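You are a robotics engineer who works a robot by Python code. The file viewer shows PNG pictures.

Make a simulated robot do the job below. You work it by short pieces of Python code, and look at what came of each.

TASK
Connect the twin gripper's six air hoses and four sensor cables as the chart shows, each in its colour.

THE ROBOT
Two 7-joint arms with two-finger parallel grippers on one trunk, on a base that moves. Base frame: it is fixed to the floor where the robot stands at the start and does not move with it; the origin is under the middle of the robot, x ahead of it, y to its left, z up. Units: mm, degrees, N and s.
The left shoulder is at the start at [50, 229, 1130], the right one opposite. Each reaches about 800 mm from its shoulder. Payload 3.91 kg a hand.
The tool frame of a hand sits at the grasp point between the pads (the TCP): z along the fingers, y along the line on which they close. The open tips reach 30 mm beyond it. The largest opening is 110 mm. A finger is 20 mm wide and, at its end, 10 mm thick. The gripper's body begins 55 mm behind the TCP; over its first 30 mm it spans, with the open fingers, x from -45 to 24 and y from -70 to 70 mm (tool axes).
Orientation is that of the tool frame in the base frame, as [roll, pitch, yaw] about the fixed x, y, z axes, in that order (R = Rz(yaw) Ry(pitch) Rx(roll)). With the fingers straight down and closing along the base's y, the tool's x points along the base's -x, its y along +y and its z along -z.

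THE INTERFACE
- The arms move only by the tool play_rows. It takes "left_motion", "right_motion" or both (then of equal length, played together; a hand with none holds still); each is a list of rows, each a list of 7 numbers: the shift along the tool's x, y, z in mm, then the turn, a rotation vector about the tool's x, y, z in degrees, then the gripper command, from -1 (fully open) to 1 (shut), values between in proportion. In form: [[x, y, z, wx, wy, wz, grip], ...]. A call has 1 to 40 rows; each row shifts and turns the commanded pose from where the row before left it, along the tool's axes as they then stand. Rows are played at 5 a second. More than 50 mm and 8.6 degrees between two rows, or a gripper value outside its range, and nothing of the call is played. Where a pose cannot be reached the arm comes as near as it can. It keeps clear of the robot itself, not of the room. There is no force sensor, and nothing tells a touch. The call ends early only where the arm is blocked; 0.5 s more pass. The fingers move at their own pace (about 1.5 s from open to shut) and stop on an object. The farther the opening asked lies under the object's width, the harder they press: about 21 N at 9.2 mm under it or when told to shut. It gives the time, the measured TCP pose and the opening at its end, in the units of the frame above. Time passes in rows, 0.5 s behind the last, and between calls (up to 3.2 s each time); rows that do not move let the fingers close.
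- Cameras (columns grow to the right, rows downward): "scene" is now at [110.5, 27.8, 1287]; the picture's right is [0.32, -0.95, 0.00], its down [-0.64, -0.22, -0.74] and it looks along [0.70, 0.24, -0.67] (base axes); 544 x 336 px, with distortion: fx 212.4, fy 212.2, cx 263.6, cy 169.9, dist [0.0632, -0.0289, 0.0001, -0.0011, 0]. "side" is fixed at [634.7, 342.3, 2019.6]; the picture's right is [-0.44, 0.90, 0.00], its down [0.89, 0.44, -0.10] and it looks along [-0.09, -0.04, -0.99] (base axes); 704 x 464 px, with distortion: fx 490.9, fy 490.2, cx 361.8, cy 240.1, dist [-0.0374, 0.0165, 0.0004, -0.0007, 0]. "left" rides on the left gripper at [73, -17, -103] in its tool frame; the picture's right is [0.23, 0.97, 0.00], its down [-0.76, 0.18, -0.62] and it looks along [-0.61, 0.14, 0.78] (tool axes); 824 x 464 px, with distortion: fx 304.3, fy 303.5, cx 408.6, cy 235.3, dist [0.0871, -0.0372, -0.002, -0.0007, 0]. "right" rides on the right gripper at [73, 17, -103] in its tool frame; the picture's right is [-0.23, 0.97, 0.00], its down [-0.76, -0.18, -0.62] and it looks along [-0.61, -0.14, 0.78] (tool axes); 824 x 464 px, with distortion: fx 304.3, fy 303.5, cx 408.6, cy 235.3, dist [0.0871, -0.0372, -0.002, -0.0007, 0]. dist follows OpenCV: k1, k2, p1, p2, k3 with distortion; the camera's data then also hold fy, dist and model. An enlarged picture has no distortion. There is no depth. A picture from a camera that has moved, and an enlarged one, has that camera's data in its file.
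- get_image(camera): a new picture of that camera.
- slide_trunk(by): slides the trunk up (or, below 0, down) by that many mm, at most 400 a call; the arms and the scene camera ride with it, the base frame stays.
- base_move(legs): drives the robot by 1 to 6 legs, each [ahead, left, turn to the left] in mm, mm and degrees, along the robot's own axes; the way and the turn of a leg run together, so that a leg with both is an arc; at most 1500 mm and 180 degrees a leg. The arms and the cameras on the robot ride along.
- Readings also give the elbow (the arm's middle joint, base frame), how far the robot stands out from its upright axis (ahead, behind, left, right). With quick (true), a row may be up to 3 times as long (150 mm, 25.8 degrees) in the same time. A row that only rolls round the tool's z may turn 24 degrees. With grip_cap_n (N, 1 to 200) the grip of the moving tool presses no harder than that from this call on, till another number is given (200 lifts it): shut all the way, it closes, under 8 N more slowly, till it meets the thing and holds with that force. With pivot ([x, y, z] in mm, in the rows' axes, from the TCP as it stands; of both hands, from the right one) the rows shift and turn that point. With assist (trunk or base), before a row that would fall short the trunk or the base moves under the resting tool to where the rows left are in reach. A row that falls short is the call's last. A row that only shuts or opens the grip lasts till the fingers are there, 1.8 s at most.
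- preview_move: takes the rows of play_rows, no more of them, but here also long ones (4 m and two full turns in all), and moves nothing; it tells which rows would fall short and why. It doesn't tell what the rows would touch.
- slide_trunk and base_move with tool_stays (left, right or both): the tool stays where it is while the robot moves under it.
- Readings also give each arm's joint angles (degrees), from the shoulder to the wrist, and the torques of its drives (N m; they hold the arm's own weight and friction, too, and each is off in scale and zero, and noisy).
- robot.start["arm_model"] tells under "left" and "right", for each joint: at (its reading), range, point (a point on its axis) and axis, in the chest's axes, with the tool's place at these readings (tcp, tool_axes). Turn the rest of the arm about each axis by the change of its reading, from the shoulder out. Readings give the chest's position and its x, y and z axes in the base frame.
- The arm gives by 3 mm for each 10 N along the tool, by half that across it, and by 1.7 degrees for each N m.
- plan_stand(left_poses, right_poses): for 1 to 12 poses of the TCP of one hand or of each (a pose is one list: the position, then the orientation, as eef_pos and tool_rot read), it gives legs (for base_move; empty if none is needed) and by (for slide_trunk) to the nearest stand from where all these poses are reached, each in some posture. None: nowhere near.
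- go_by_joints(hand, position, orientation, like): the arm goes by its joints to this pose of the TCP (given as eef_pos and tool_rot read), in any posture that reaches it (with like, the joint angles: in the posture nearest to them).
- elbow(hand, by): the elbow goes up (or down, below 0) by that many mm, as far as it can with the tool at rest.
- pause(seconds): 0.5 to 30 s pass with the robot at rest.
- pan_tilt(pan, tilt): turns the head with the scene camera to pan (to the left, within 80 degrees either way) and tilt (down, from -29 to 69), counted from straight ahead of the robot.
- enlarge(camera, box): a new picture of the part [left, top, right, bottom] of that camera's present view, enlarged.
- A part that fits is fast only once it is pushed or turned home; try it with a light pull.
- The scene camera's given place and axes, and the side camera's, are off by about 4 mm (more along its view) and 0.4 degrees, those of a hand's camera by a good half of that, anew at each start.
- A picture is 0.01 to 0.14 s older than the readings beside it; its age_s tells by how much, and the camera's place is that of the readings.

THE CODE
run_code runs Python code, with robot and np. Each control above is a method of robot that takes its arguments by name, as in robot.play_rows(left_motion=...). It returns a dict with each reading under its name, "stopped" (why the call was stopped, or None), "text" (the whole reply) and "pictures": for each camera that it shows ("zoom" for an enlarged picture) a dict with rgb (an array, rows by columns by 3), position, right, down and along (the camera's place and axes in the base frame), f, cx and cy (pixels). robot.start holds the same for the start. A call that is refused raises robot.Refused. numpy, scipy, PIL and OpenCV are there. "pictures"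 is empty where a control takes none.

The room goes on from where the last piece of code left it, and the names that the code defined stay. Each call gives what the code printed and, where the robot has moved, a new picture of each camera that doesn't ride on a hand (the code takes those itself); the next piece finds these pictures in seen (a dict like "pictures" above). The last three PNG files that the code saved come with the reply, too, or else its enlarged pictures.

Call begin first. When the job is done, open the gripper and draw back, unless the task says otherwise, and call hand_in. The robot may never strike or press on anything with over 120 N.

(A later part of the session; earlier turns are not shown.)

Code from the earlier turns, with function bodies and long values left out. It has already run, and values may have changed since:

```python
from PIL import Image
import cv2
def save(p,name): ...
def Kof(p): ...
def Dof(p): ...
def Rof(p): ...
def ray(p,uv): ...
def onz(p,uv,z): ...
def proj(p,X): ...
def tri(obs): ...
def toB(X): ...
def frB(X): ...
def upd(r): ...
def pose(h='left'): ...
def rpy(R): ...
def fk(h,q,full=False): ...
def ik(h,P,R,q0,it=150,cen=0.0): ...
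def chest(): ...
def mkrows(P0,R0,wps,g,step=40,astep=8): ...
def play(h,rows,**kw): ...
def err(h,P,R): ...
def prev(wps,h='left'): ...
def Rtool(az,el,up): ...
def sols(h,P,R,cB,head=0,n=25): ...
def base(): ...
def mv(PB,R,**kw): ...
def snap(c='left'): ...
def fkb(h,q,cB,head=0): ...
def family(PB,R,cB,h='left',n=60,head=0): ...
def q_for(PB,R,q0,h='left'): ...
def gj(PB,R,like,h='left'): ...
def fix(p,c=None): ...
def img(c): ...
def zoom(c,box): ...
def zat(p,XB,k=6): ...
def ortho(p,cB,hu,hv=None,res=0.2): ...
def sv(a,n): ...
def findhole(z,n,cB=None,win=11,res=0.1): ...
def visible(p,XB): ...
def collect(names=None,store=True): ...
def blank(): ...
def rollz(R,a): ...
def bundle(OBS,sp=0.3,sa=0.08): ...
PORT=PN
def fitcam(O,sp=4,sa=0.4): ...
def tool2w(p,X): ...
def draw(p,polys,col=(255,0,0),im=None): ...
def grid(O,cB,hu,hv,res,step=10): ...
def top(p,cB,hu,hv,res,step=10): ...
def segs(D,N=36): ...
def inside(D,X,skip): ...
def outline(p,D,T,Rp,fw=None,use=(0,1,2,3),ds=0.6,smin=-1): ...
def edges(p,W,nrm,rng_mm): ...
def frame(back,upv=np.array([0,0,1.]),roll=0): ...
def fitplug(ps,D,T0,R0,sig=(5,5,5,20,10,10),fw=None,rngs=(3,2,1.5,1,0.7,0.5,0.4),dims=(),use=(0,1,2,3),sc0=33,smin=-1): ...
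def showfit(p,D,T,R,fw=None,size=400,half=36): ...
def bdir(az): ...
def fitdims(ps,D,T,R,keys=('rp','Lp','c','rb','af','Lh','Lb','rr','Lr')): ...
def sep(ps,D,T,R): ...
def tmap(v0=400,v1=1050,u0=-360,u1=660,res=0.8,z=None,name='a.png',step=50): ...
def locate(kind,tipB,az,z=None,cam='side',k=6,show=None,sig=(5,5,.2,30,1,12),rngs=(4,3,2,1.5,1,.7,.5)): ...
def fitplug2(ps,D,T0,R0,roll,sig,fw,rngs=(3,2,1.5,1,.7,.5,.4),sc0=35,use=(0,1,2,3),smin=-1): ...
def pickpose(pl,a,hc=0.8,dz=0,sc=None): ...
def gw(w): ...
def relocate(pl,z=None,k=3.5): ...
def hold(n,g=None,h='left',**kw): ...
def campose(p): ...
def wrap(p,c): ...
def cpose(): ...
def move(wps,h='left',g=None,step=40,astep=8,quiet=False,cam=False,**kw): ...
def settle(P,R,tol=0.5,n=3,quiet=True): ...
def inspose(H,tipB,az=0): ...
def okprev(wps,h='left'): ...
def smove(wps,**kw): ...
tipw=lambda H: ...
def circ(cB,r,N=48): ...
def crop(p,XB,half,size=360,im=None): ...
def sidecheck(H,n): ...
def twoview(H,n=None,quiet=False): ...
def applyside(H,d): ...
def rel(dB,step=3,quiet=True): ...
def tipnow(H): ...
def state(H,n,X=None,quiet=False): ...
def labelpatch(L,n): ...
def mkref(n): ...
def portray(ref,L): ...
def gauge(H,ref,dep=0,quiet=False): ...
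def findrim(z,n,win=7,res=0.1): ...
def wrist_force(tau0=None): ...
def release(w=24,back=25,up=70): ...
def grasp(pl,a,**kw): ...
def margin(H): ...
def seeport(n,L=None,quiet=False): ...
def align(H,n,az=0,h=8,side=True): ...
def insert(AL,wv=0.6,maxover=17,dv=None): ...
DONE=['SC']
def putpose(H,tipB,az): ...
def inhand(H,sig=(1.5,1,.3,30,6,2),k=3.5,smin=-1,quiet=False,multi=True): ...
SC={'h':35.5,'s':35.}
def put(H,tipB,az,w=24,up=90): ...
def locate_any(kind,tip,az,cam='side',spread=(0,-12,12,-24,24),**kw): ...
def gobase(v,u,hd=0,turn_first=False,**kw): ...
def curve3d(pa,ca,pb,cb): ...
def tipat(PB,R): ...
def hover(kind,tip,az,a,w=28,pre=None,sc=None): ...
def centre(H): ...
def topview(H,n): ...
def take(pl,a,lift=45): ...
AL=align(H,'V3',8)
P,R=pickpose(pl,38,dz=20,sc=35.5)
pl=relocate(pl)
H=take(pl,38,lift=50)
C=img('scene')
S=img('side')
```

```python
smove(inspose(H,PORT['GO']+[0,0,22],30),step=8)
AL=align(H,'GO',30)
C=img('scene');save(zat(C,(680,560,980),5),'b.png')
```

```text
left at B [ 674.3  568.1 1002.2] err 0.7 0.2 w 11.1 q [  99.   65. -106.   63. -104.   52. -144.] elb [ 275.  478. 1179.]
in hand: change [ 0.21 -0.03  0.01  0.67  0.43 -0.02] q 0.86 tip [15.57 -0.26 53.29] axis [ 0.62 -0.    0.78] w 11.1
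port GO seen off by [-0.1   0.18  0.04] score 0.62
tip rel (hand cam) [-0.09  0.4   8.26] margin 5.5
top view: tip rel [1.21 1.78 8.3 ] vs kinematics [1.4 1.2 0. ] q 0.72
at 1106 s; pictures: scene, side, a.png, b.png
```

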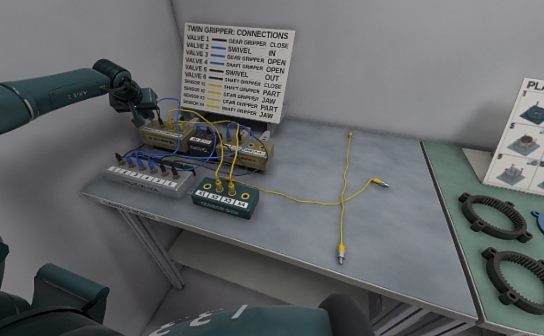

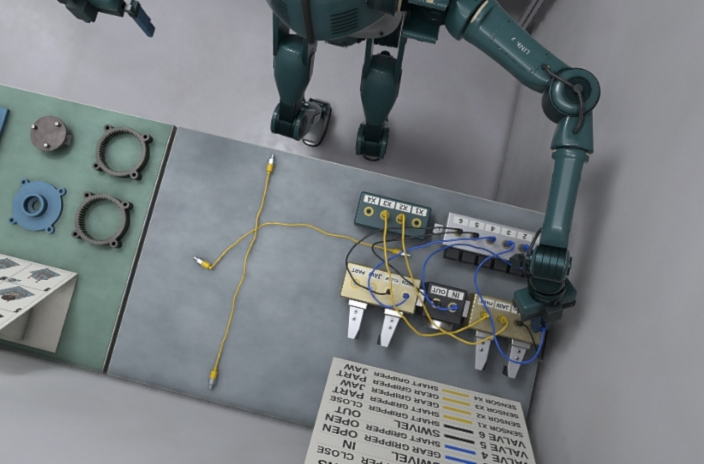

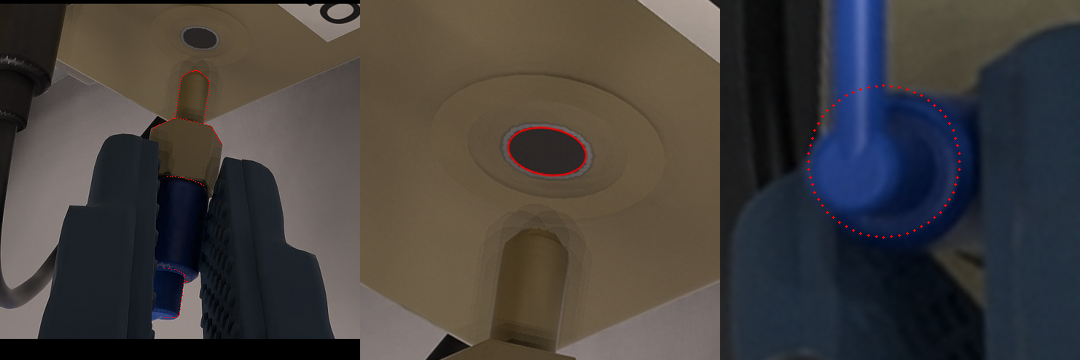

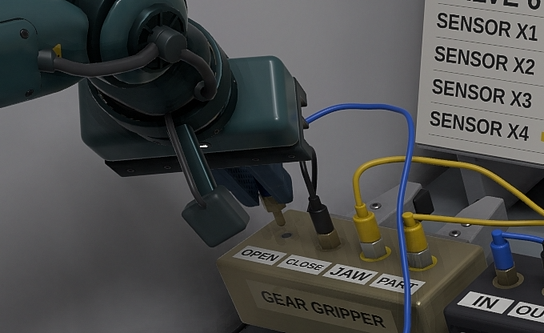

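```python
if insert(AL,wv=0.25):
    release(w=20);DONE.append('GO')
    smove([(frB((550,460,1170)),Rtool(20,70,False)),(frB((420,200,1150)),Rtool(0,85,False))])
    tmap(400,1050,-350,660,0.9,name='b.png')
```

```text
depth -3.0 hole-axis [ 0.45 -0.61 -0.  ] match 0.99 tilt [0.55 0.32] slip [0.03 0.02 0.23 0.03] q 0.84 w 11.1
depth -2.1 hole-axis [ 0.07 -0.09 -0.  ] match 0.95 tilt [0.69 0.52] slip [ 0.03 -0.    0.27  0.02] q 0.84 w 11.1
cmd,depth,slip,pitch [(1.9, 2.0, 0.2, 1.2), (5.9, 3.4, 0.3, 1.3), (9.9, 6.6, 0.3, 1.3), (12.9, 8.5, 0.3, 1.5), (15.9, 9.1, 0.3, 1.4), (18.9, 9.7, 0.3, 1.2), (21.9, 14.4, -0.3, 1.2)] tau [5.8, -2.56, 3.83, 0.48, 0.7, -0.07, 0.02]
depth 13.9 hole-axis [-0.21  0.28  0.  ] match 0.93 tilt [1.45 0.55] slip [ 0.44 -0.11  0.32 -0.15] q 0.80 w 11.1
pull tau [14.9, -2.29, 8.9, -1.1, -0.41, -1.31, -0.05]
SEATED GO
left at B [ 421.   201.7 1147.7] err 3.0 0.2 w 20.2 q [ 125.   59.  -93.  122.  -64.  101. -114.] elb [ 272.  457. 1262.]
at 1121 s; pictures: scene, side, a.png, b.png
```

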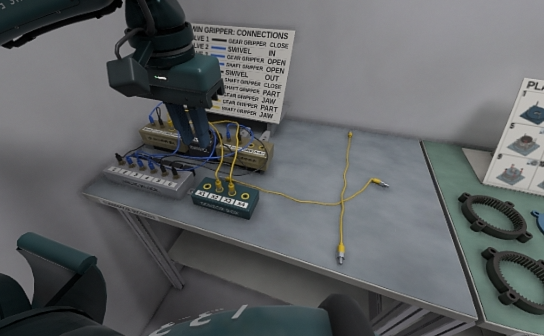

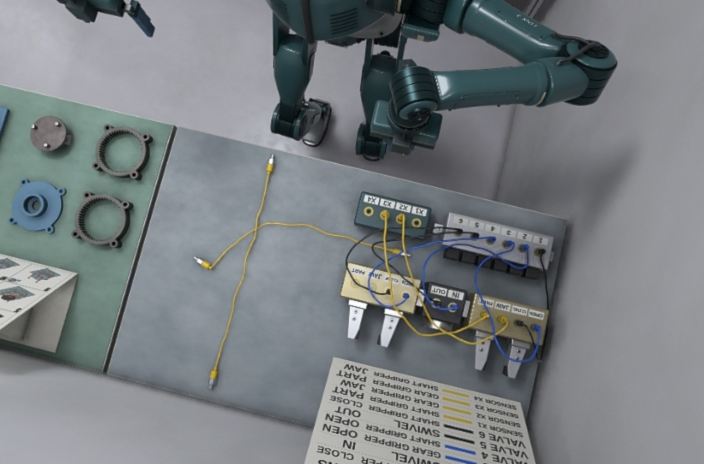

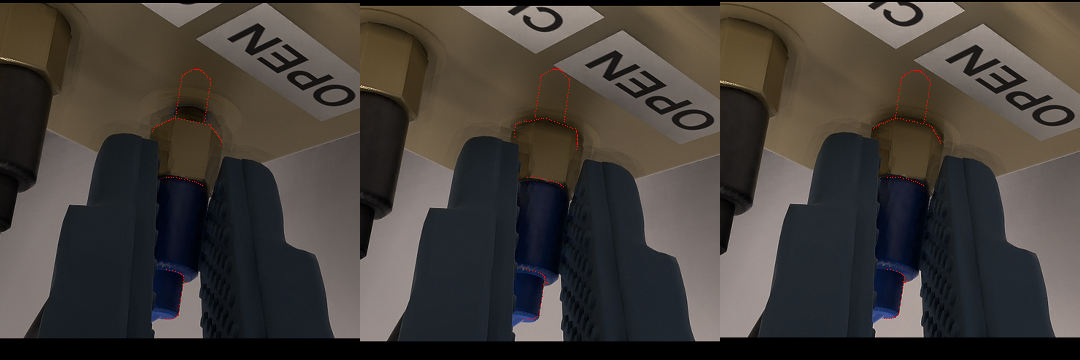

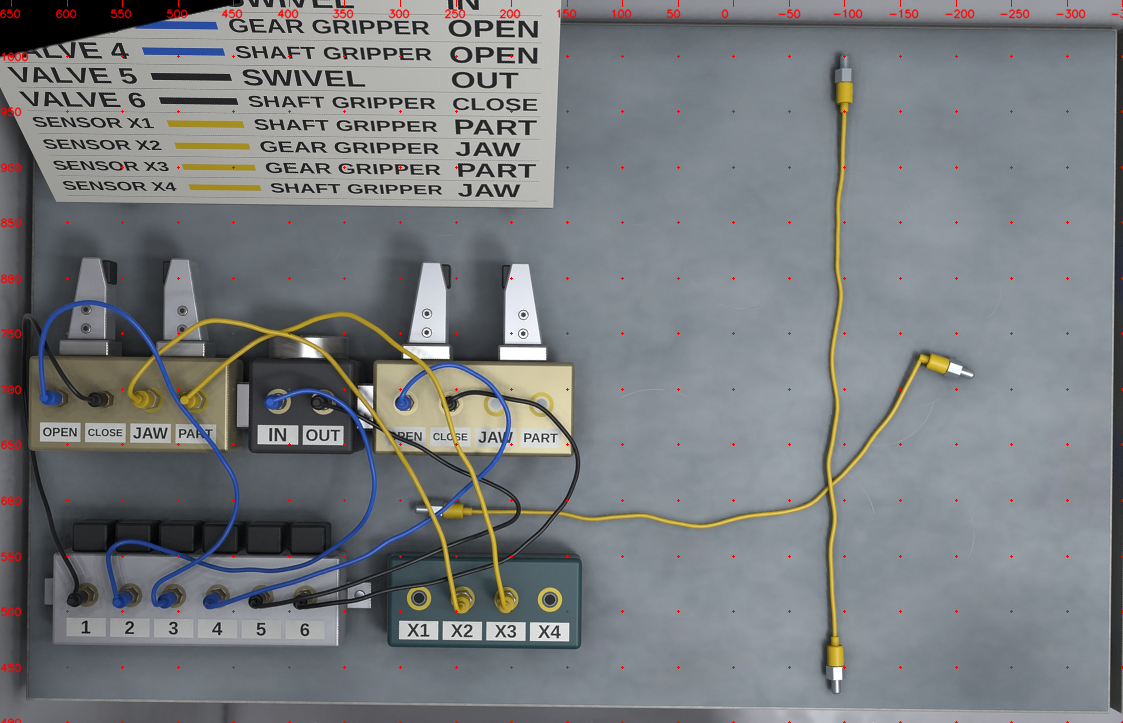

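```python
gobase(95,-50,-30)
smove((frB((470,80,1110)),Rtool(0,90,False)))
pl=hover('s',(428,-93),180,38,w=30)
assert pl['q']>0.5
H=take(pl,38)
smove([(frB((490,-92,1040)),Rtool(180,55,True)),(frB((500,-90,1170)),Rtool(180,88,True))],step=15)
gobase(50,-210,0,tool_stays='left')
smove([inspose(H,(560,0,1080),20),inspose(H,(620,120,1010),30)],step=12)
tmap(500,1050,-300,350,0.9,name='b.png')
L=img('left');save(zat(L,PORT['SJ']+[0,0,25],1.8),'c.png')
```

```text
base [ 88.28 -50.36 -30.  ] hand [ 506.57  -25.73 1146.9 ]
left at B [ 468.5   79.6 1112.7] err 3.1 0.1 w 20.2 q [127.  81. -93. 136. -61. 109. -91.] elb [ 450.  361. 1195.]
plug tip [426.11 -91.82 855.17] az -178.2 q 0.58
left at B [481.  -91.1 894.7] err 3.7 0.2 w 30.3 q [  85.   44. -109.   90.  -43.   84. -114.] elb [ 555.  183. 1134.]
plug tip [426.2  -90.2  855.62] az -178.8 pitch -0.0 q 0.76
plug tip [425.69 -90.43 855.97] az -178.6 pitch 0.5 q 0.82
down [-0.65 -0.11  2.12] [ 1.41 -0.89  2.17]
plug tip [425.61 -89.34 855.63] az -178.5 pitch 0.0 q 0.72
width 13.2 in hand tip [16.53 -0.2  54.31] axis [ 0.62 -0.01  0.79] corner margin 5.9
in hand: change [ 0.47  0.    0.02 -2.2   1.57  0.13] q 0.91 tip [17.01 -0.27 53.33] axis [ 0.64 -0.01  0.77] w 13.2
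left at B [ 500.2  -90.2 1168.7] err 1.3 0.3 w 13.2 q [128.  44. -98. 109. -57.  99. -84.] elb [ 518.  204. 1302.]
base [  54.84 -211.39   -0.5 ] hand [ 501.98  -96.88 1168.7 ]
left at B [ 600.3  110.  1061. ] err 2.0 0.5 w 13.2 q [ 118.   55. -117.  108. -116.   77.  -94.] elb [ 287.  261. 1241.]
at 1149 s; pictures: scene, side, a.png, b.png, c.png
```

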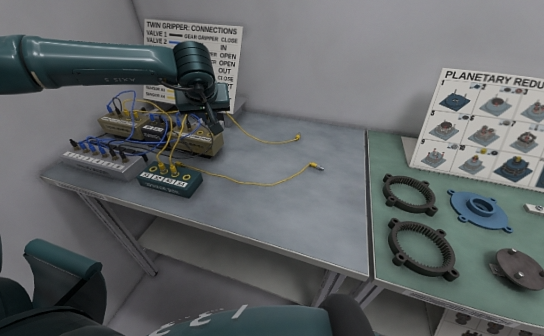

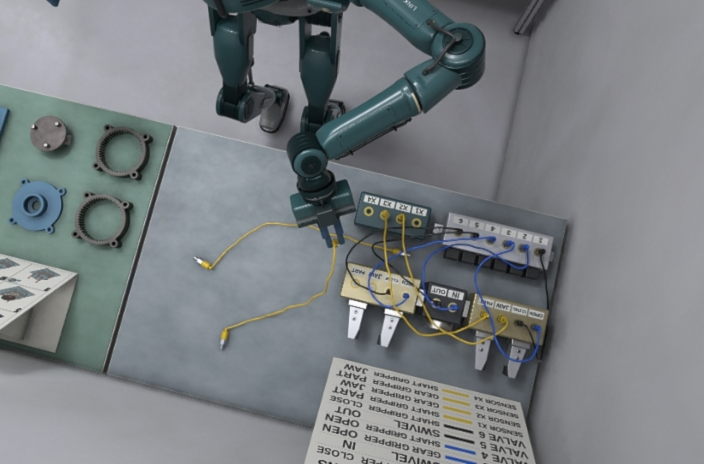

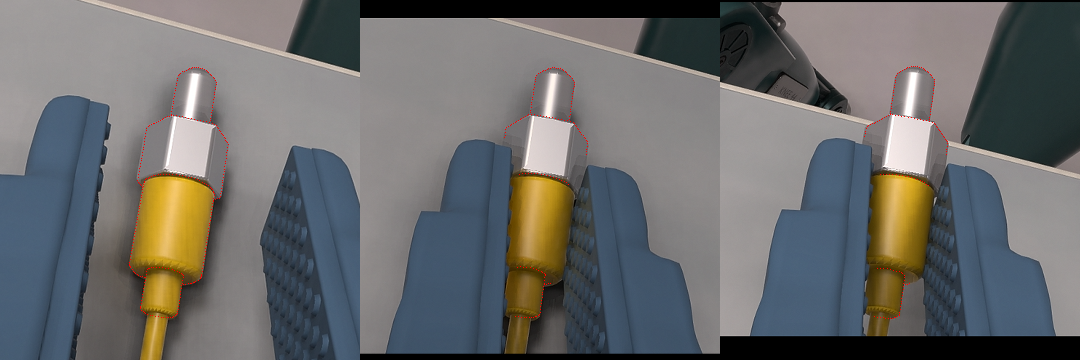

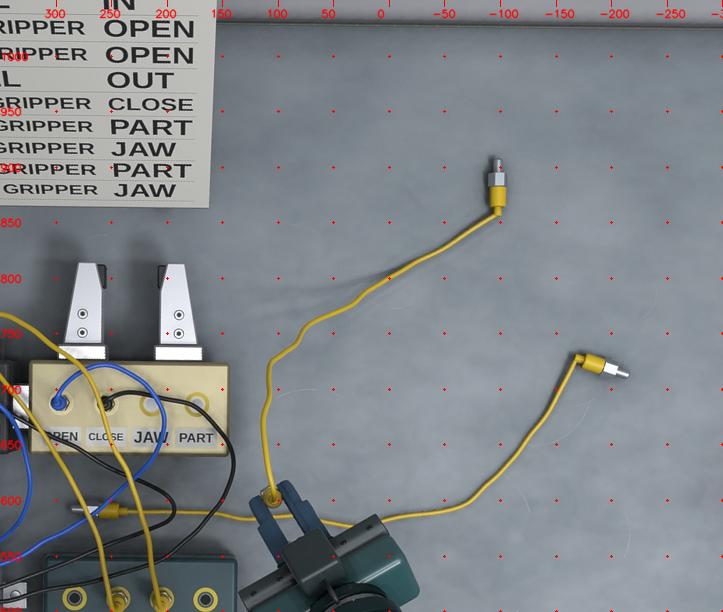

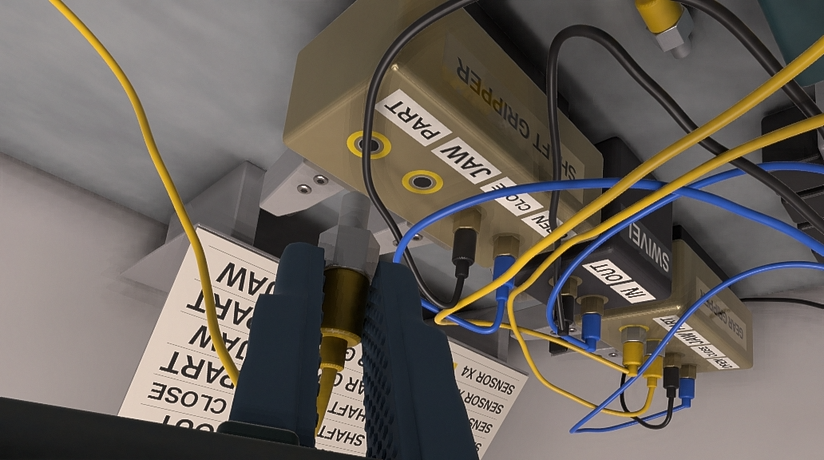

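```python
print(base(), pose(), tipw(H), H)
print(PORT)
img('left'); 
```

```text
[  54.84 -211.39   -0.5 ] (array([ 558.9,  245.2, 1061. ]), array([[-0.57, -0.68,  0.46],
       [-0.52,  0.73,  0.44],
       [-0.64,  0.01, -0.77]])) [ 618.38  120.37 1009.03] {'kind': 's', 'T': array([17.01, -0.27, 53.33]), 'R': array([[-0.64,  0.04,  0.77],
       [ 0.01,  1.  , -0.05],
       [-0.77, -0.03, -0.64]]), 'a': 38, 'im': array([[[ 0,  0,  0],
        [ 0,  0,  0],
        [ 0,  0,  0],
        ...,
        [ 0,  0,  0],
        [ 0,  0,  0],
        [ 0,  0,  0]],

       [[ 0,  0,  0],
        [ 0,  0,  0],
        [ 0,  0,  0],
        ...,
        [ 0,  0,  0],
        [ 0,  0,  0],
        [ 0,  0,  0]],

       [[35, 55, 56],
        [33, 55, 55],
        [34, 55, 54],
        ...,
        [37, 51, 50],
        [38, 51, 50],
        [38, 51, 52]],

       ...,

       [[ 0,  0,  0],
        [ 0,  0,  0],
        [ 0,  0,  0],
        ...,
        [ 0,  0,  0],
        [ 0,  0,  0],
        [ 0,  0,  0]],

       [[ 0,  0,  0],
        [ 0,  0,  0],
        [ 0,  0,  0],
        ...,
        [ 0,  0,  0],
        [ 0,  0,  0],
        [ 0,  0,  0]],

       [[ 0,  0,  0],
        [ 0,  0,  0],
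        [ 0,  0,  0],
        ...,
        [ 0,  0,  0],
        [ 0,  0,  0],
        [ 0,  0,  0]]], shape=(360, 360, 3), dtype=uint8), 'p': {'position': array([ 525.24,   16.15, 1041.24]), 'right': array([-0.39,  0.91,  0.18]), 'down': array([ 0.88,  0.42, -0.21]), 'along': array([-0.27,  0.08, -0.96]), 'f': 1066.4, 'cx': 403.4, 'cy': 446.7, 'age_s': 0.047, 'rgb': array([[[  4,  13,  13],
        [  9,  16,  17],
        [ 22,  28,  29],
        ...,
        [ 15,  25,  24],
        [ 16,  25,  24],
        [ 17,  26,  25]],

       [[  3,  12,  10],
        [ 13,  20,  20],
        [ 22,  28,  29],
        ...,
        [ 17,  26,  26],
        [ 18,  26,  26],
        [ 17,  26,  26]],

       [[  4,  10,   9],
        [ 21,  27,  27],
        [ 22,  28,  29],
        ...,
        [ 18,  27,  27],
        [ 18,  27,  27],
        [ 18,  28,  27]],

       ...,

       [[172, 165, 166],
        [174, 167, 167],
        [173, 167, 166],
        ...,
        [151, 147, 145],
        [149, 145, 142],
        [151, 146, 143]],

       [[174, 167, 167],
        [174, 167, 167],
        [174, 167, 167],
        ...,
        [150, 147, 145],
        [151, 147, 145],
        [152, 148, 146]],

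       [[173, 166, 166],
        [172, 166, 165],
        [174, 168, 167],
        ...,
        [151, 148, 146],
        [152, 148, 146],
        [152, 148, 146]]], shape=(460, 824, 3), dtype=uint8), 'cam': 'left', 'raw': {'position': array([ 524. ,   16.7, 1040. ]), 'right': array([-0.38,  0.91,  0.18]), 'down': array([ 0.88,  0.42, -0.21]), 'along': array([-0.27,  0.08, -0.96])}, 'tool': (array([484.92,  23.82, 919.08]), array([[-0.6 , -0.25, -0.76],
       [-0.16,  0.97, -0.2 ],
       [ 0.79, -0.  , -0.62]])), 'sm': array([[[ 3.41,  4.45,  4.42],
        [ 3.95,  4.82,  4.84],
        [ 4.58,  5.27,  5.32],
        ...,
        [ 4.48,  5.42,  5.38],
        [ 4.54,  5.45,  5.4 ],
        [ 4.57,  5.47,  5.41]],

       [[ 3.53,  4.51,  4.45],
        [ 4.08,  4.91,  4.9 ],
        [ 4.65,  5.34,  5.37],
        ...,
        [ 4.53,  5.44,  5.41],
        [ 4.59,  5.48,  5.44],
        [ 4.62,  5.51,  5.46]],

       [[ 3.79,  4.65,  4.58],
        [ 4.3 ,  5.07,  5.03],
        [ 4.77,  5.46,  5.46],
        ...,
        [ 4.59,  5.46,  5.44],
        [ 4.66,  5.53,  5.5 ],
        [ 4.69,  5.58,  5.53]],

       ...,

       [[13.3 , 13.05, 13.05],
        [13.31, 13.07, 13.06],
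        [13.32, 13.09, 13.06],
        ...,
        [12.43, 12.27, 12.19],
        [12.43, 12.27, 12.18],
        [12.44, 12.28, 12.18]],

       [[13.31, 13.05, 13.05],
        [13.32, 13.07, 13.06],
        [13.32, 13.09, 13.06],
        ...,
        [12.44, 12.29, 12.21],
        [12.45, 12.29, 12.21],
        [12.46, 12.3 , 12.2 ]],

       [[13.31, 13.06, 13.05],
        [13.31, 13.07, 13.05],
        [13.32, 13.09, 13.06],
        ...,
        [12.44, 12.3 , 12.23],
        [12.46, 12.31, 12.23],
        [12.47, 12.31, 12.23]]], shape=(460, 824, 3), dtype=float32)}, 'q': np.float64(0.9090909090909091), 'x': array([ 0.47,  0.  ,  0.02, -2.2 ,  1.57,  0.13])}
{'X4': array([516.49, 166.39, 888.87]), 'X3': array([516.95, 204.45, 888.82]), 'X2': array([517.42, 242.52, 888.77]), 'X1': array([517.88, 280.59, 888.76]), 'V6': array([519.03, 378.73, 893.69]), 'V5': array([519.52, 416.78, 893.65]), 'V4': array([519.99, 454.84, 893.72]), 'V3': array([520.47, 492.91, 893.66]), 'V2': array([520.9 , 530.93, 893.66]), 'V1': array([521.35, 568.97, 893.63]), 'SP': array([687.06, 174.26, 928.72]), 'SJ': array([687.53, 212.38, 928.73]), 'SC': array([688.01, 250.49, 928.68]), 'SO': array([688.51, 288.53, 928.61]), 'OUT': array([689.38, 357.71, 928.6 ]), 'IN': array([689.82, 395.77, 928.71]), 'GP': array([690.68, 464.87, 928.61]), 'GJ': array([691.15, 502.92, 928.59]), 'GC': array([691.61, 541.  , 928.64]), 'GO': array([692.13, 579.14, 928.6 ])}
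at 1149 s; pictures: none, as the robot has not moved
```

```python
tmap(400,1050,-360,660,res=0.9,name='a.png')
```

```text
at 1149 s; pictures: a.png
```

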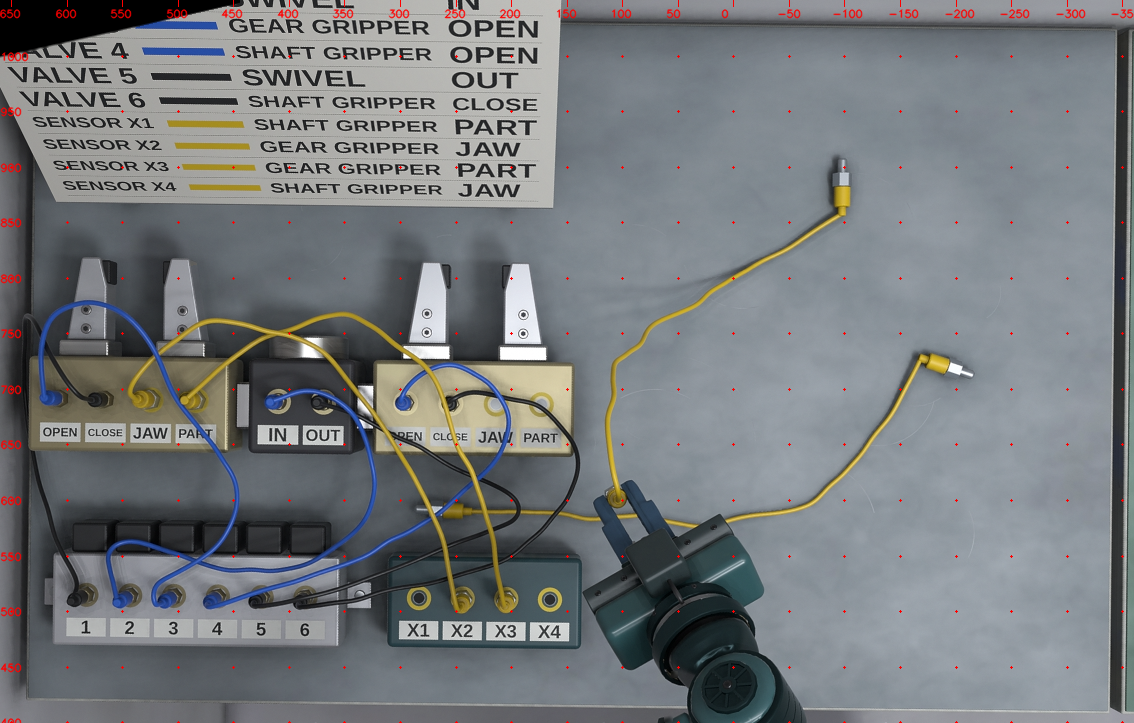

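```python
S=img('side')
z1=zat(S,np.array([687,200,929]),6);save(z1,'a.png') if False else sv(z1['rgb'],'a.png')
L=img('left');sv(L['rgb'],'b.png')
Sc=img('scene');z2=zat(Sc,np.array([660,220,950]),4);sv(z2['rgb'],'c.png')
```

```text
at 1149 s; pictures: a.png, b.png, c.png
```

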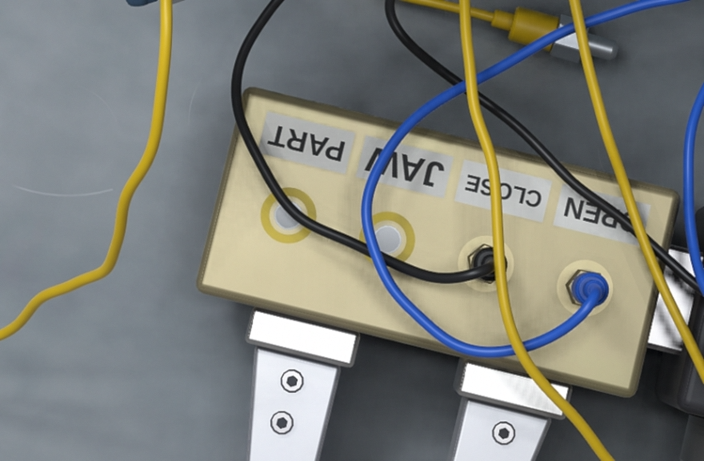

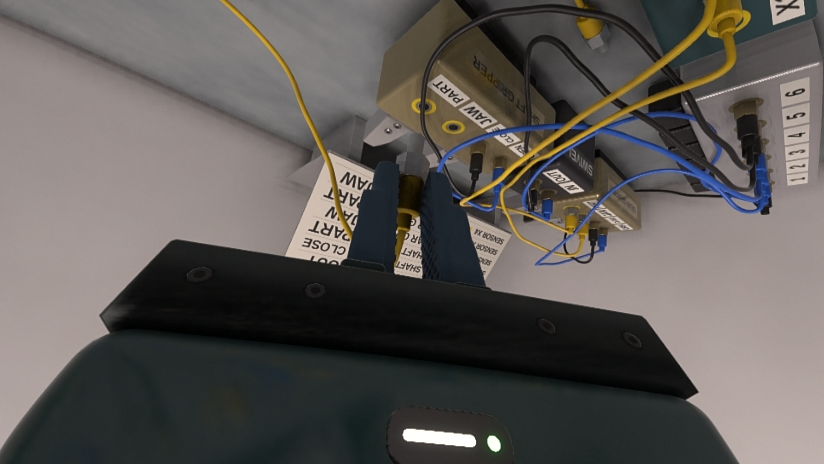

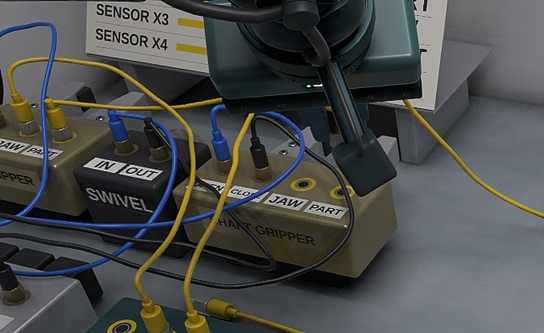

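```python
def ray(p,uv):
    return None
import inspect
```

```text
at 1149 s; pictures: none, as the robot has not moved
```

```python
def ray(p,uv):
    q=cv2.undistortPoints(np.array(uv,float).reshape(1,1,2),Kof(p),Dof(p))[0,0]
    d=Rof(p)@np.array([q[0],q[1],1.0]);return np.array(p['position'],float),d/np.linalg.norm(d)
import types,re
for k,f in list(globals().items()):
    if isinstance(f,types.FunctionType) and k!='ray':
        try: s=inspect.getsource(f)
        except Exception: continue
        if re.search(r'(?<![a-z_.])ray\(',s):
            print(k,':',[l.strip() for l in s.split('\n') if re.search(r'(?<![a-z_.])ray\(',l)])
X=frB(PORT['SJ']);o,d=ray(L,proj(L,X));print(np.linalg.norm(np.cross(X-o,d)))
```

```text
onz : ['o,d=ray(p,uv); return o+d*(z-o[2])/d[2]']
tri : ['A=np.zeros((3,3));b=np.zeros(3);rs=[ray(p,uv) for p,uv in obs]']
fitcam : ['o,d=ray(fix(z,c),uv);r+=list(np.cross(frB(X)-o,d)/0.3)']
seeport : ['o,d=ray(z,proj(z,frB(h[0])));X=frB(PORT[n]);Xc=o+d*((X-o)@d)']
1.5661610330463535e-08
at 1149 s; pictures: none, as the robot has not moved
```

```python
def curve3(pA,ptsA,pB,ptsB,zr=(860,1080)):
    B=np.array(ptsB,float);t=np.linspace(0,len(B)-1,400);Bd=np.c_[np.interp(t,range(len(B)),B[:,0]),np.interp(t,range(len(B)),B[:,1])]
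    for uv in ptsA:
        zs=np.arange(zr[0],zr[1],1.0);Xs=np.array([onz(pA,uv,z) for z in zs]);q=proj(pB,Xs)
        d=np.linalg.norm(q[:,None]-Bd[None],axis=2).min(1)
        loc=[i for i in range(1,len(d)-1) if d[i]<=d[i-1] and d[i]<d[i+1] and d[i]<4]
        print(uv,[ (np.round(toB(Xs[i])).tolist(),round(float(d[i]),1)) for i in loc])
blkT=[(470,274),(430,276),(390,262),(340,239),(300,221),(272,187),(245,135),(238,90),(250,40),(272,5)]
blkH=[(474,180),(465,196),(452,183),(440,160),(430,140),(422,110),(425,75),(450,40),(500,15),(560,8),(620,25),(670,70),(720,135),(750,165)]
curve3(z1,blkT,L,blkH)
bluT=[(570,325),(520,350),(470,350),(420,322),(380,265),(370,200),(390,145),(430,103),(480,78),(550,40),(620,14)]
bluH=[(495,190),(485,203),(470,200),(445,180),(440,160),(470,140),(520,128),(600,130),(680,160),(740,205)]
curve3(z1,bluT,L,bluH)
```

```text
(470, 274) [([693.0, 243.0, 984.0], 0.1)]
(430, 276) [([697.0, 229.0, 976.0], 0.3)]
(390, 262) [([696.0, 215.0, 966.0], 0.4)]
(340, 239) [([692.0, 195.0, 956.0], 0.0)]
(300, 221) [([688.0, 179.0, 884.0], 0.3), ([688.0, 179.0, 941.0], 0.2)]
(272, 187) [([678.0, 166.0, 907.0], 0.3), ([678.0, 166.0, 938.0], 0.3)]
(245, 135) [([662.0, 152.0, 933.0], 0.4), ([662.0, 152.0, 940.0], 0.9)]
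(238, 90) [([646.0, 146.0, 933.0], 0.4), ([648.0, 147.0, 974.0], 0.2)]
(250, 40) [([626.0, 145.0, 925.0], 0.6), ([631.0, 148.0, 1004.0], 0.3)]
(272, 5) [([611.0, 150.0, 923.0], 0.6), ([619.0, 154.0, 1025.0], 0.6)]
(570, 325) [([703.0, 289.0, 894.0], 0.4), ([703.0, 282.0, 977.0], 0.3)]
(520, 350) [([717.0, 272.0, 903.0], 0.4), ([716.0, 267.0, 971.0], 0.2)]
(470, 350) [([721.0, 252.0, 923.0], 0.3), ([720.0, 250.0, 965.0], 0.3)]
(420, 322) [([715.0, 231.0, 943.0], 0.4), ([714.0, 230.0, 957.0], 0.2)]
(380, 265) [([698.0, 212.0, 959.0], 0.1), ([698.0, 211.0, 962.0], 0.2)]
(370, 200) [([675.0, 203.0, 963.0], 0.3), ([676.0, 202.0, 990.0], 0.1)]
(390, 145) [([654.0, 205.0, 957.0], 0.3), ([656.0, 205.0, 1006.0], 0.3)]
(430, 103) [([636.0, 216.0, 953.0], 0.4), ([638.0, 215.0, 1003.0], 0.2)]
(480, 78) [([622.0, 232.0, 947.0], 0.3)]
(550, 40) [([602.0, 255.0, 945.0], 0.7)]
(620, 14) [([586.0, 278.0, 942.0], 0.3)]
at 1149 s; pictures: none, as the robot has not moved
```

```python
print(okprev([inspose(H,[655,200,990],30),inspose(H,[670,219,980],30),inspose(H,PORT['SJ']+[0,0,-16],30)]))
smove([inspose(H,[655,200,990],30),inspose(H,[670,219,978],30)],step=12)
L=img('left');z=zat(L,np.array([680,215,960]),2.5);sv(z['rgb'],'a.png')
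S=img('side');z1=zat(S,np.array([660,220,960]),5);sv(z1['rgb'],'b.png');print(tipw(H))
```

```text
True
left at B [ 651.7  209.6 1030.9] err 1.5 0.2 w 13.2 q [ 112.   59. -118.   90. -116.   64. -110.] elb [ 278.  275. 1216.]
[669.52 220.14 978.89]
at 1152 s; pictures: scene, side, a.png, b.png
```

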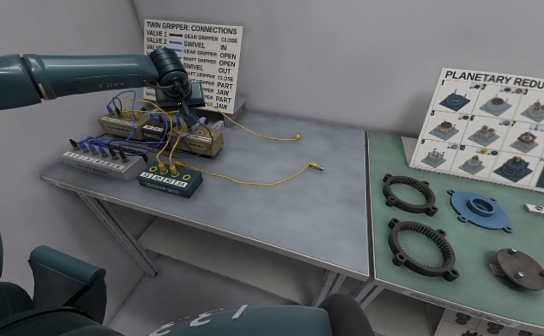

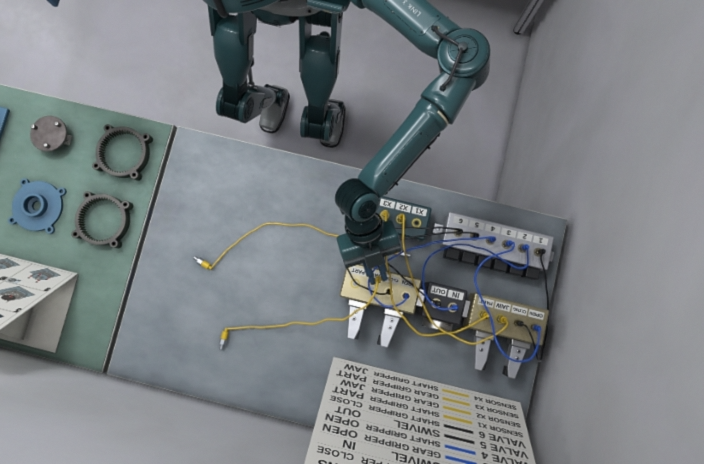

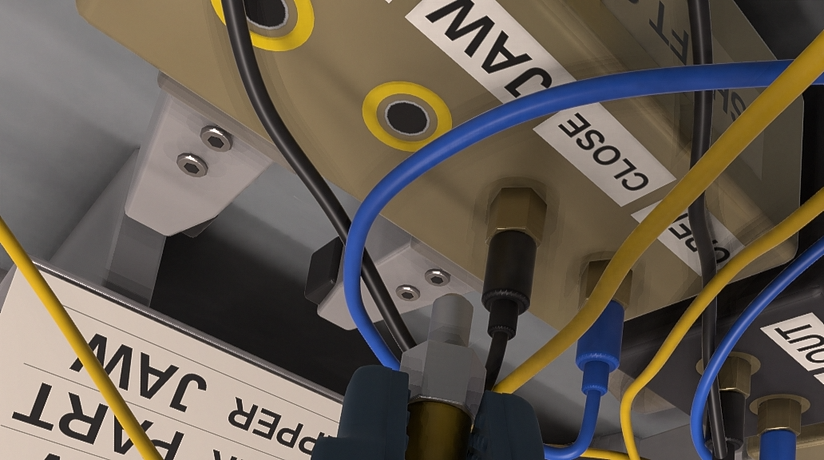

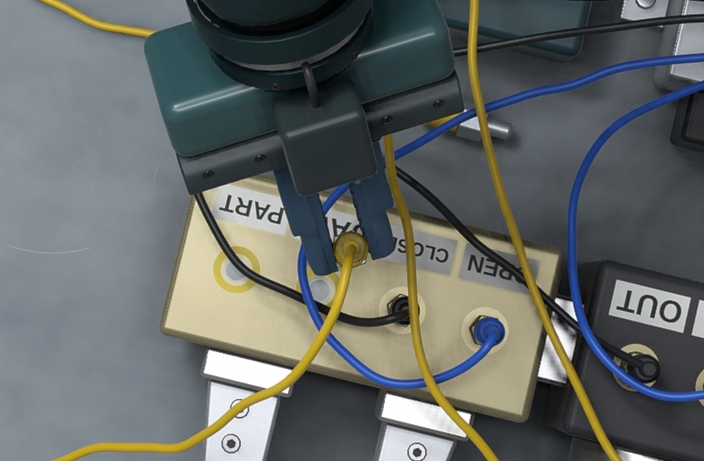

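```python
smove([inspose(H,[671,219,943],30),inspose(H,[690,205,941],30),inspose(H,[715,188,940],30)],step=6)
hold(2)
L=img('left');z=zat(L,np.array([700,200,945]),2.5);A=z['rgb']
smove([inspose(H,[687.5,212.4,940],30)],step=6,cam=True)
L=img('left');z=zat(L,np.array([687,212,945]),2.5);sv(np.vstack([A,z['rgb']]),'a.png')
S=img('side');z1=zat(S,np.array([670,220,960]),5);sv(z1['rgb'],'b.png');print(tipw(H))
```

```text
left at B [696.6 177.9 993.1] err 1.3 0.2 w 13.1 q [ 106.   48. -119.   79. -116.   59. -106.] elb [ 324.  235. 1208.]
left at B [670.5 203.1 992.1] err 1.6 0.3 w 13.2 q [ 107.   55. -119.   85. -118.   59. -107.] elb [ 297.  258. 1206.]
[688.36 213.59 940.09]
at 1158 s; pictures: scene, side, a.png, b.png
```

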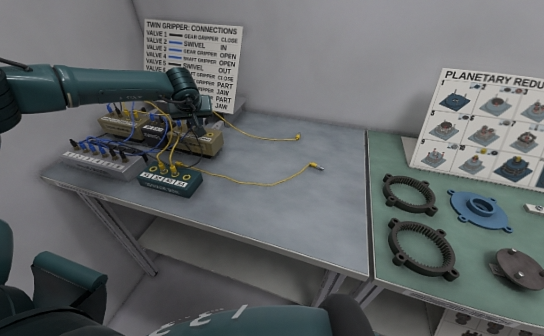

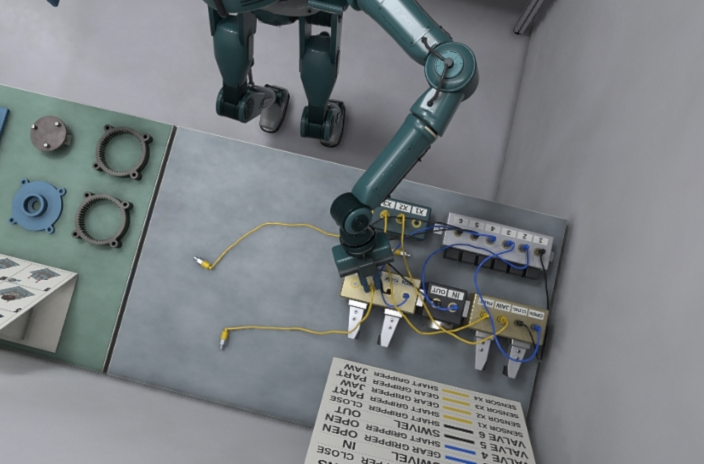

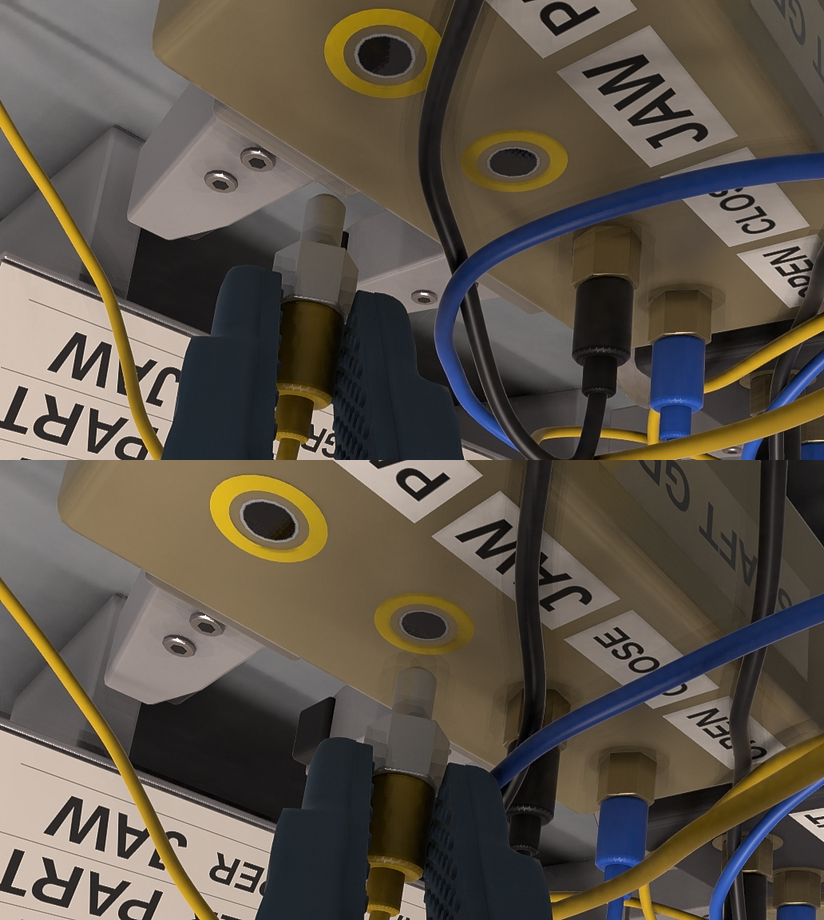

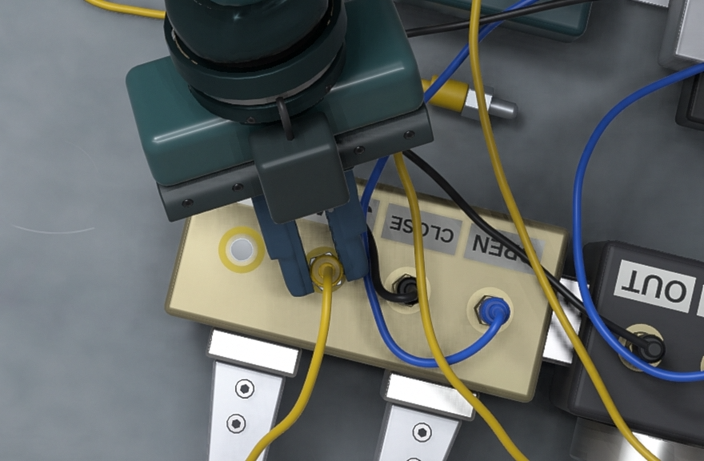

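```python
AL=align(H,'SJ',30)
```

```text
in hand: change [-0.22 -0.03  0.03  0.16 -0.32 -0.54] q 0.79 tip [17.02  0.04 53.61] axis [0.63 0.   0.77] w 13.1
port SJ seen off by [-0.27  1.36  0.95] score 0.57
tip rel (hand cam) [-0.78 -0.29  7.46] margin 6.0
top view: tip rel [-1.85 -1.03  8.41] vs kinematics [-0.8 -2.1  0. ] q 0.93
at 1159 s; pictures: scene, side, a.png
```

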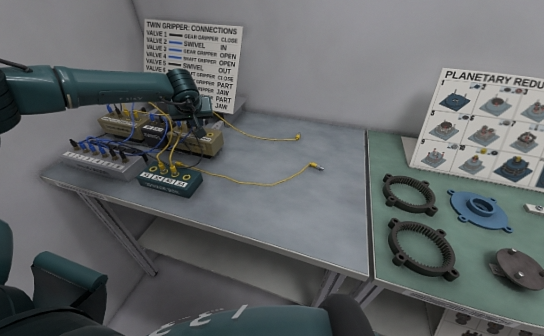

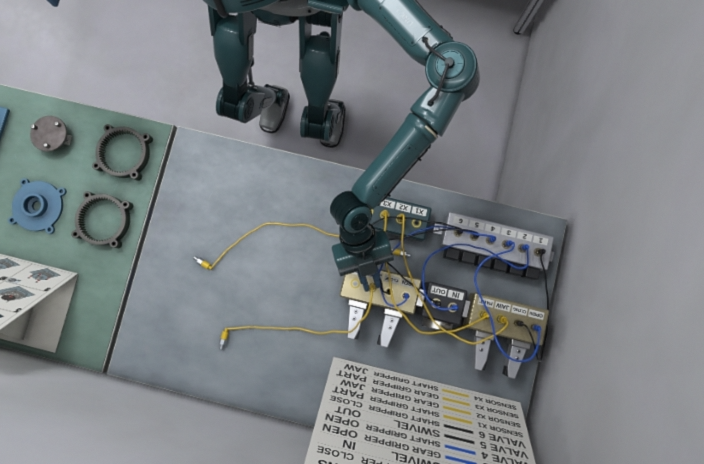

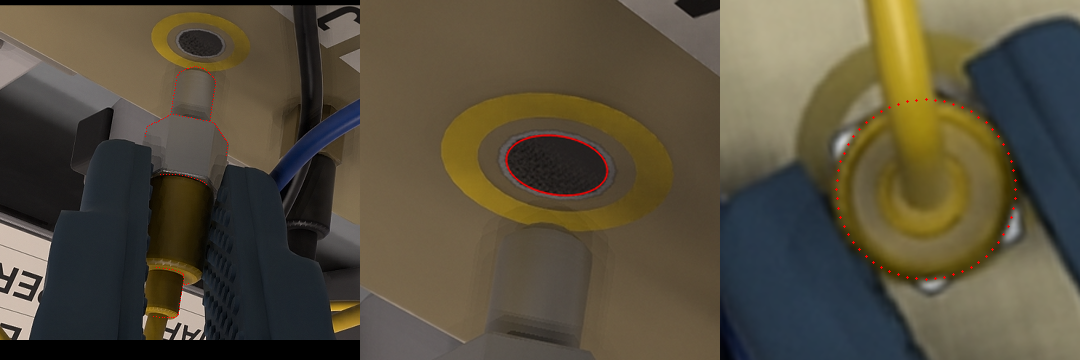

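```python
ok=insert(AL,wv=0.5)
```

```text
depth -4.0 hole-axis [-0.19  0.25  0.  ] match 0.98 tilt [ 0.27 -0.43] slip [ 0.01 -0.02  0.27 -0.04] q 0.86 w 13.2
cmd,depth,slip,pitch [(-0.0, 0.3, 0.0, -0.4), (4.0, 3.4, 0.0, -1.0), (8.0, 5.0, 0.0, -1.0), (11.0, 7.8, 0.0, -0.9), (14.0, 8.2, 0.0, -0.8), (17.0, 9.2, 0.0, -0.8), (20.0, 10.1, -0.0, -0.8), (23.0, 14.1, -0.1, -0.2)] tau [4.43, -2.38, 2.97, 0.29, 1.09, -0.43, -0.02]
depth 14.2 hole-axis [-0.28  0.37  0.  ] match 0.71 tilt [ 0.07 -0.65] slip [-0.04 -0.06 -0.39  0.21] q 0.91 w 13.1
pull tau [15.21, -1.71, 8.69, -2.29, -0.97, 0.01, -0.09]
SEATED SJ
at 1168 s; pictures: scene, side, a.png
```

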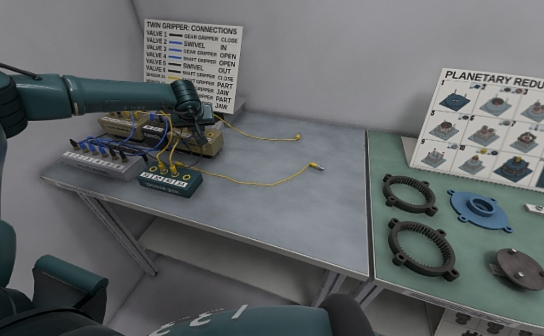

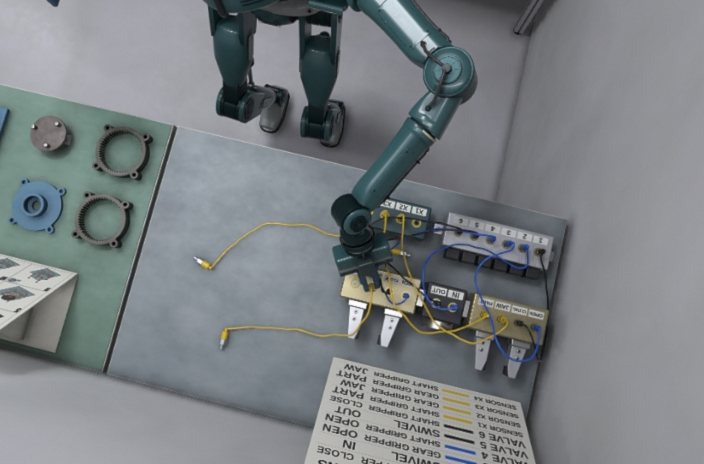

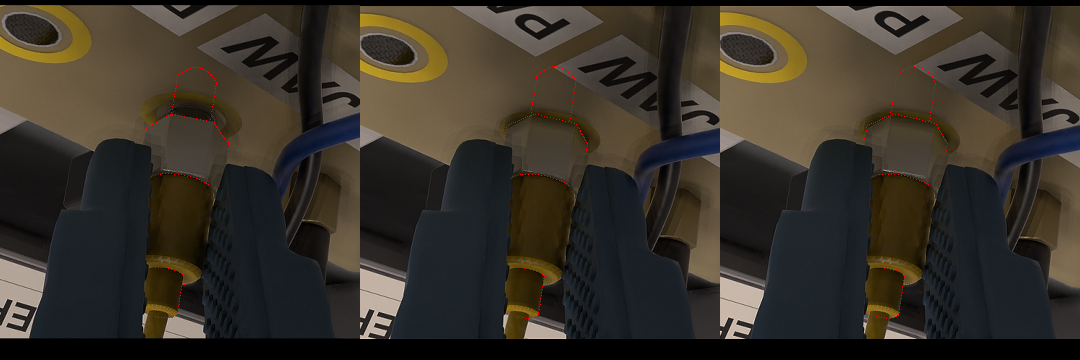

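```python
release(w=25);DONE.append('SJ')
smove([(frB((560,120,1100)),Rtool(20,60,False)),(frB((440,100,1100)),Rtool(5,65,False))],step=25)
tmap(400,1050,-360,660,res=0.9,name='a.png')
```

```text
left at B [ 440.2   98.4 1102.4] err 2.9 0.2 w 25.0 q [ 131.   79. -108.  131.  -90.   89. -123.] elb [ 177.  316. 1204.]
at 1174 s; pictures: scene, side, a.png
```

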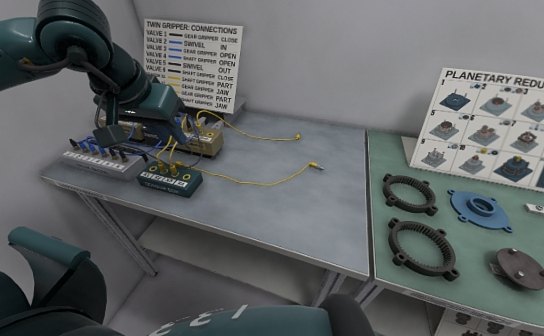

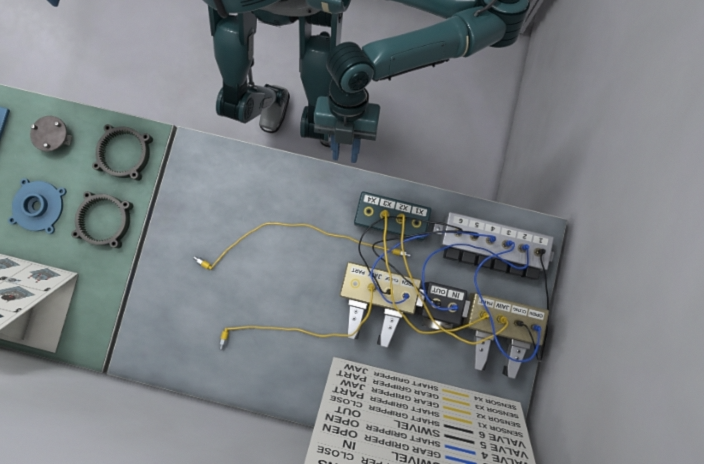

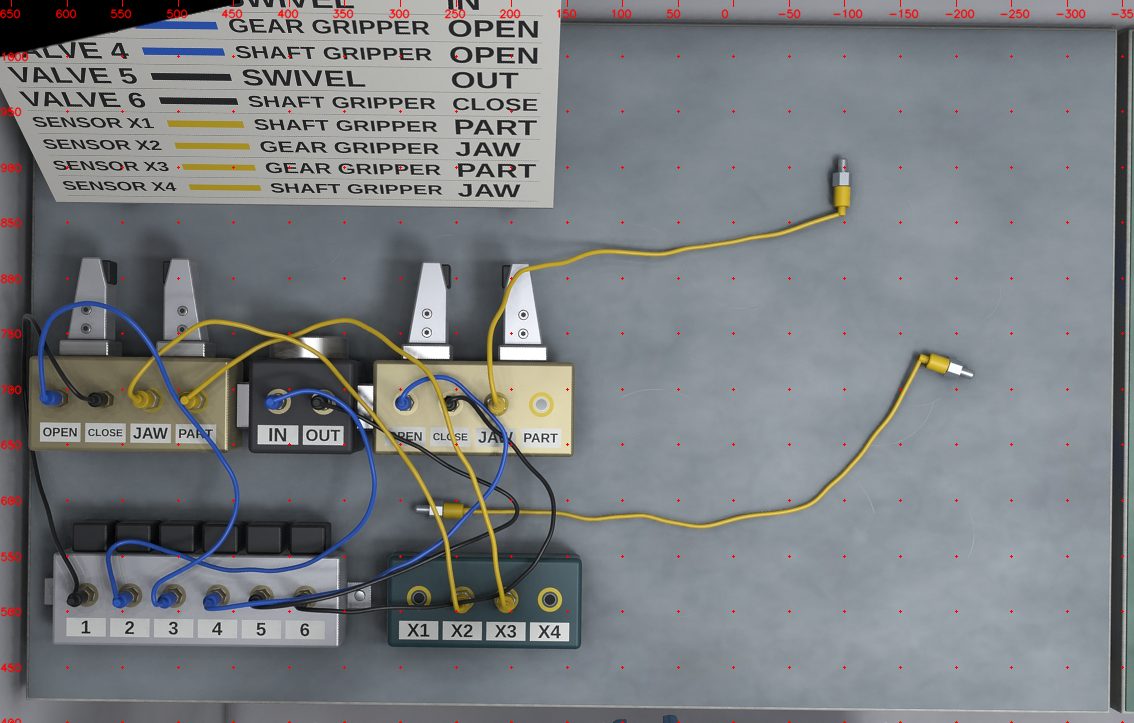

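```python
pl=locate_any('s',(713,-216),-105);print(pl['q'],toB(pl['T']),pl['az']);sv(pl['im'],'a.png')
P,R=pickpose(pl,38,dz=20,sc=SC['s'])
pre=[(frB((520,20,1120)),Rtool(-40,90,False))]
print(toB(P));print(pose()[1],Rtool(-85,90,True),Rtool(95,90,False))
for pre in ([(frB((560,0,1120)),Rtool(-85,90,True))],):
    print(okprev(pre+[(P+[0,0,90],R),(P-[0,0,20],R)]))
```

```text
plug tip [ 712.57 -215.61  855.17] az -108.0 q 0.50
0.5029940119760479 [ 712.57 -215.61  855.17] -107.98554970558112
[ 727.97 -166.24  895.64]
[[-0.86 -0.31  0.4 ]
 [-0.29  0.95  0.13]
 [-0.42 -0.   -0.91]] [[ 0.31 -0.95  0.  ]
 [-0.95 -0.31 -0.  ]
 [ 0.    0.   -1.  ]] [[ 0.31 -0.95 -0.  ]
 [-0.95 -0.31  0.  ]
 [-0.    0.   -1.  ]]
PREVIEW: left hand would fall short: row 6, 7 (row 6: the arm is stretched; short by 66.0 mm and 13.0 degrees; no clear posture reaches the last pose from here; it does with the base 100.0 mm ahead and 0.0 to the left and the trunk moved by -150.0; with assist the robot looks for a place from which the rows are in reach)
False
at 1174 s; pictures: scene, side, a.png
```

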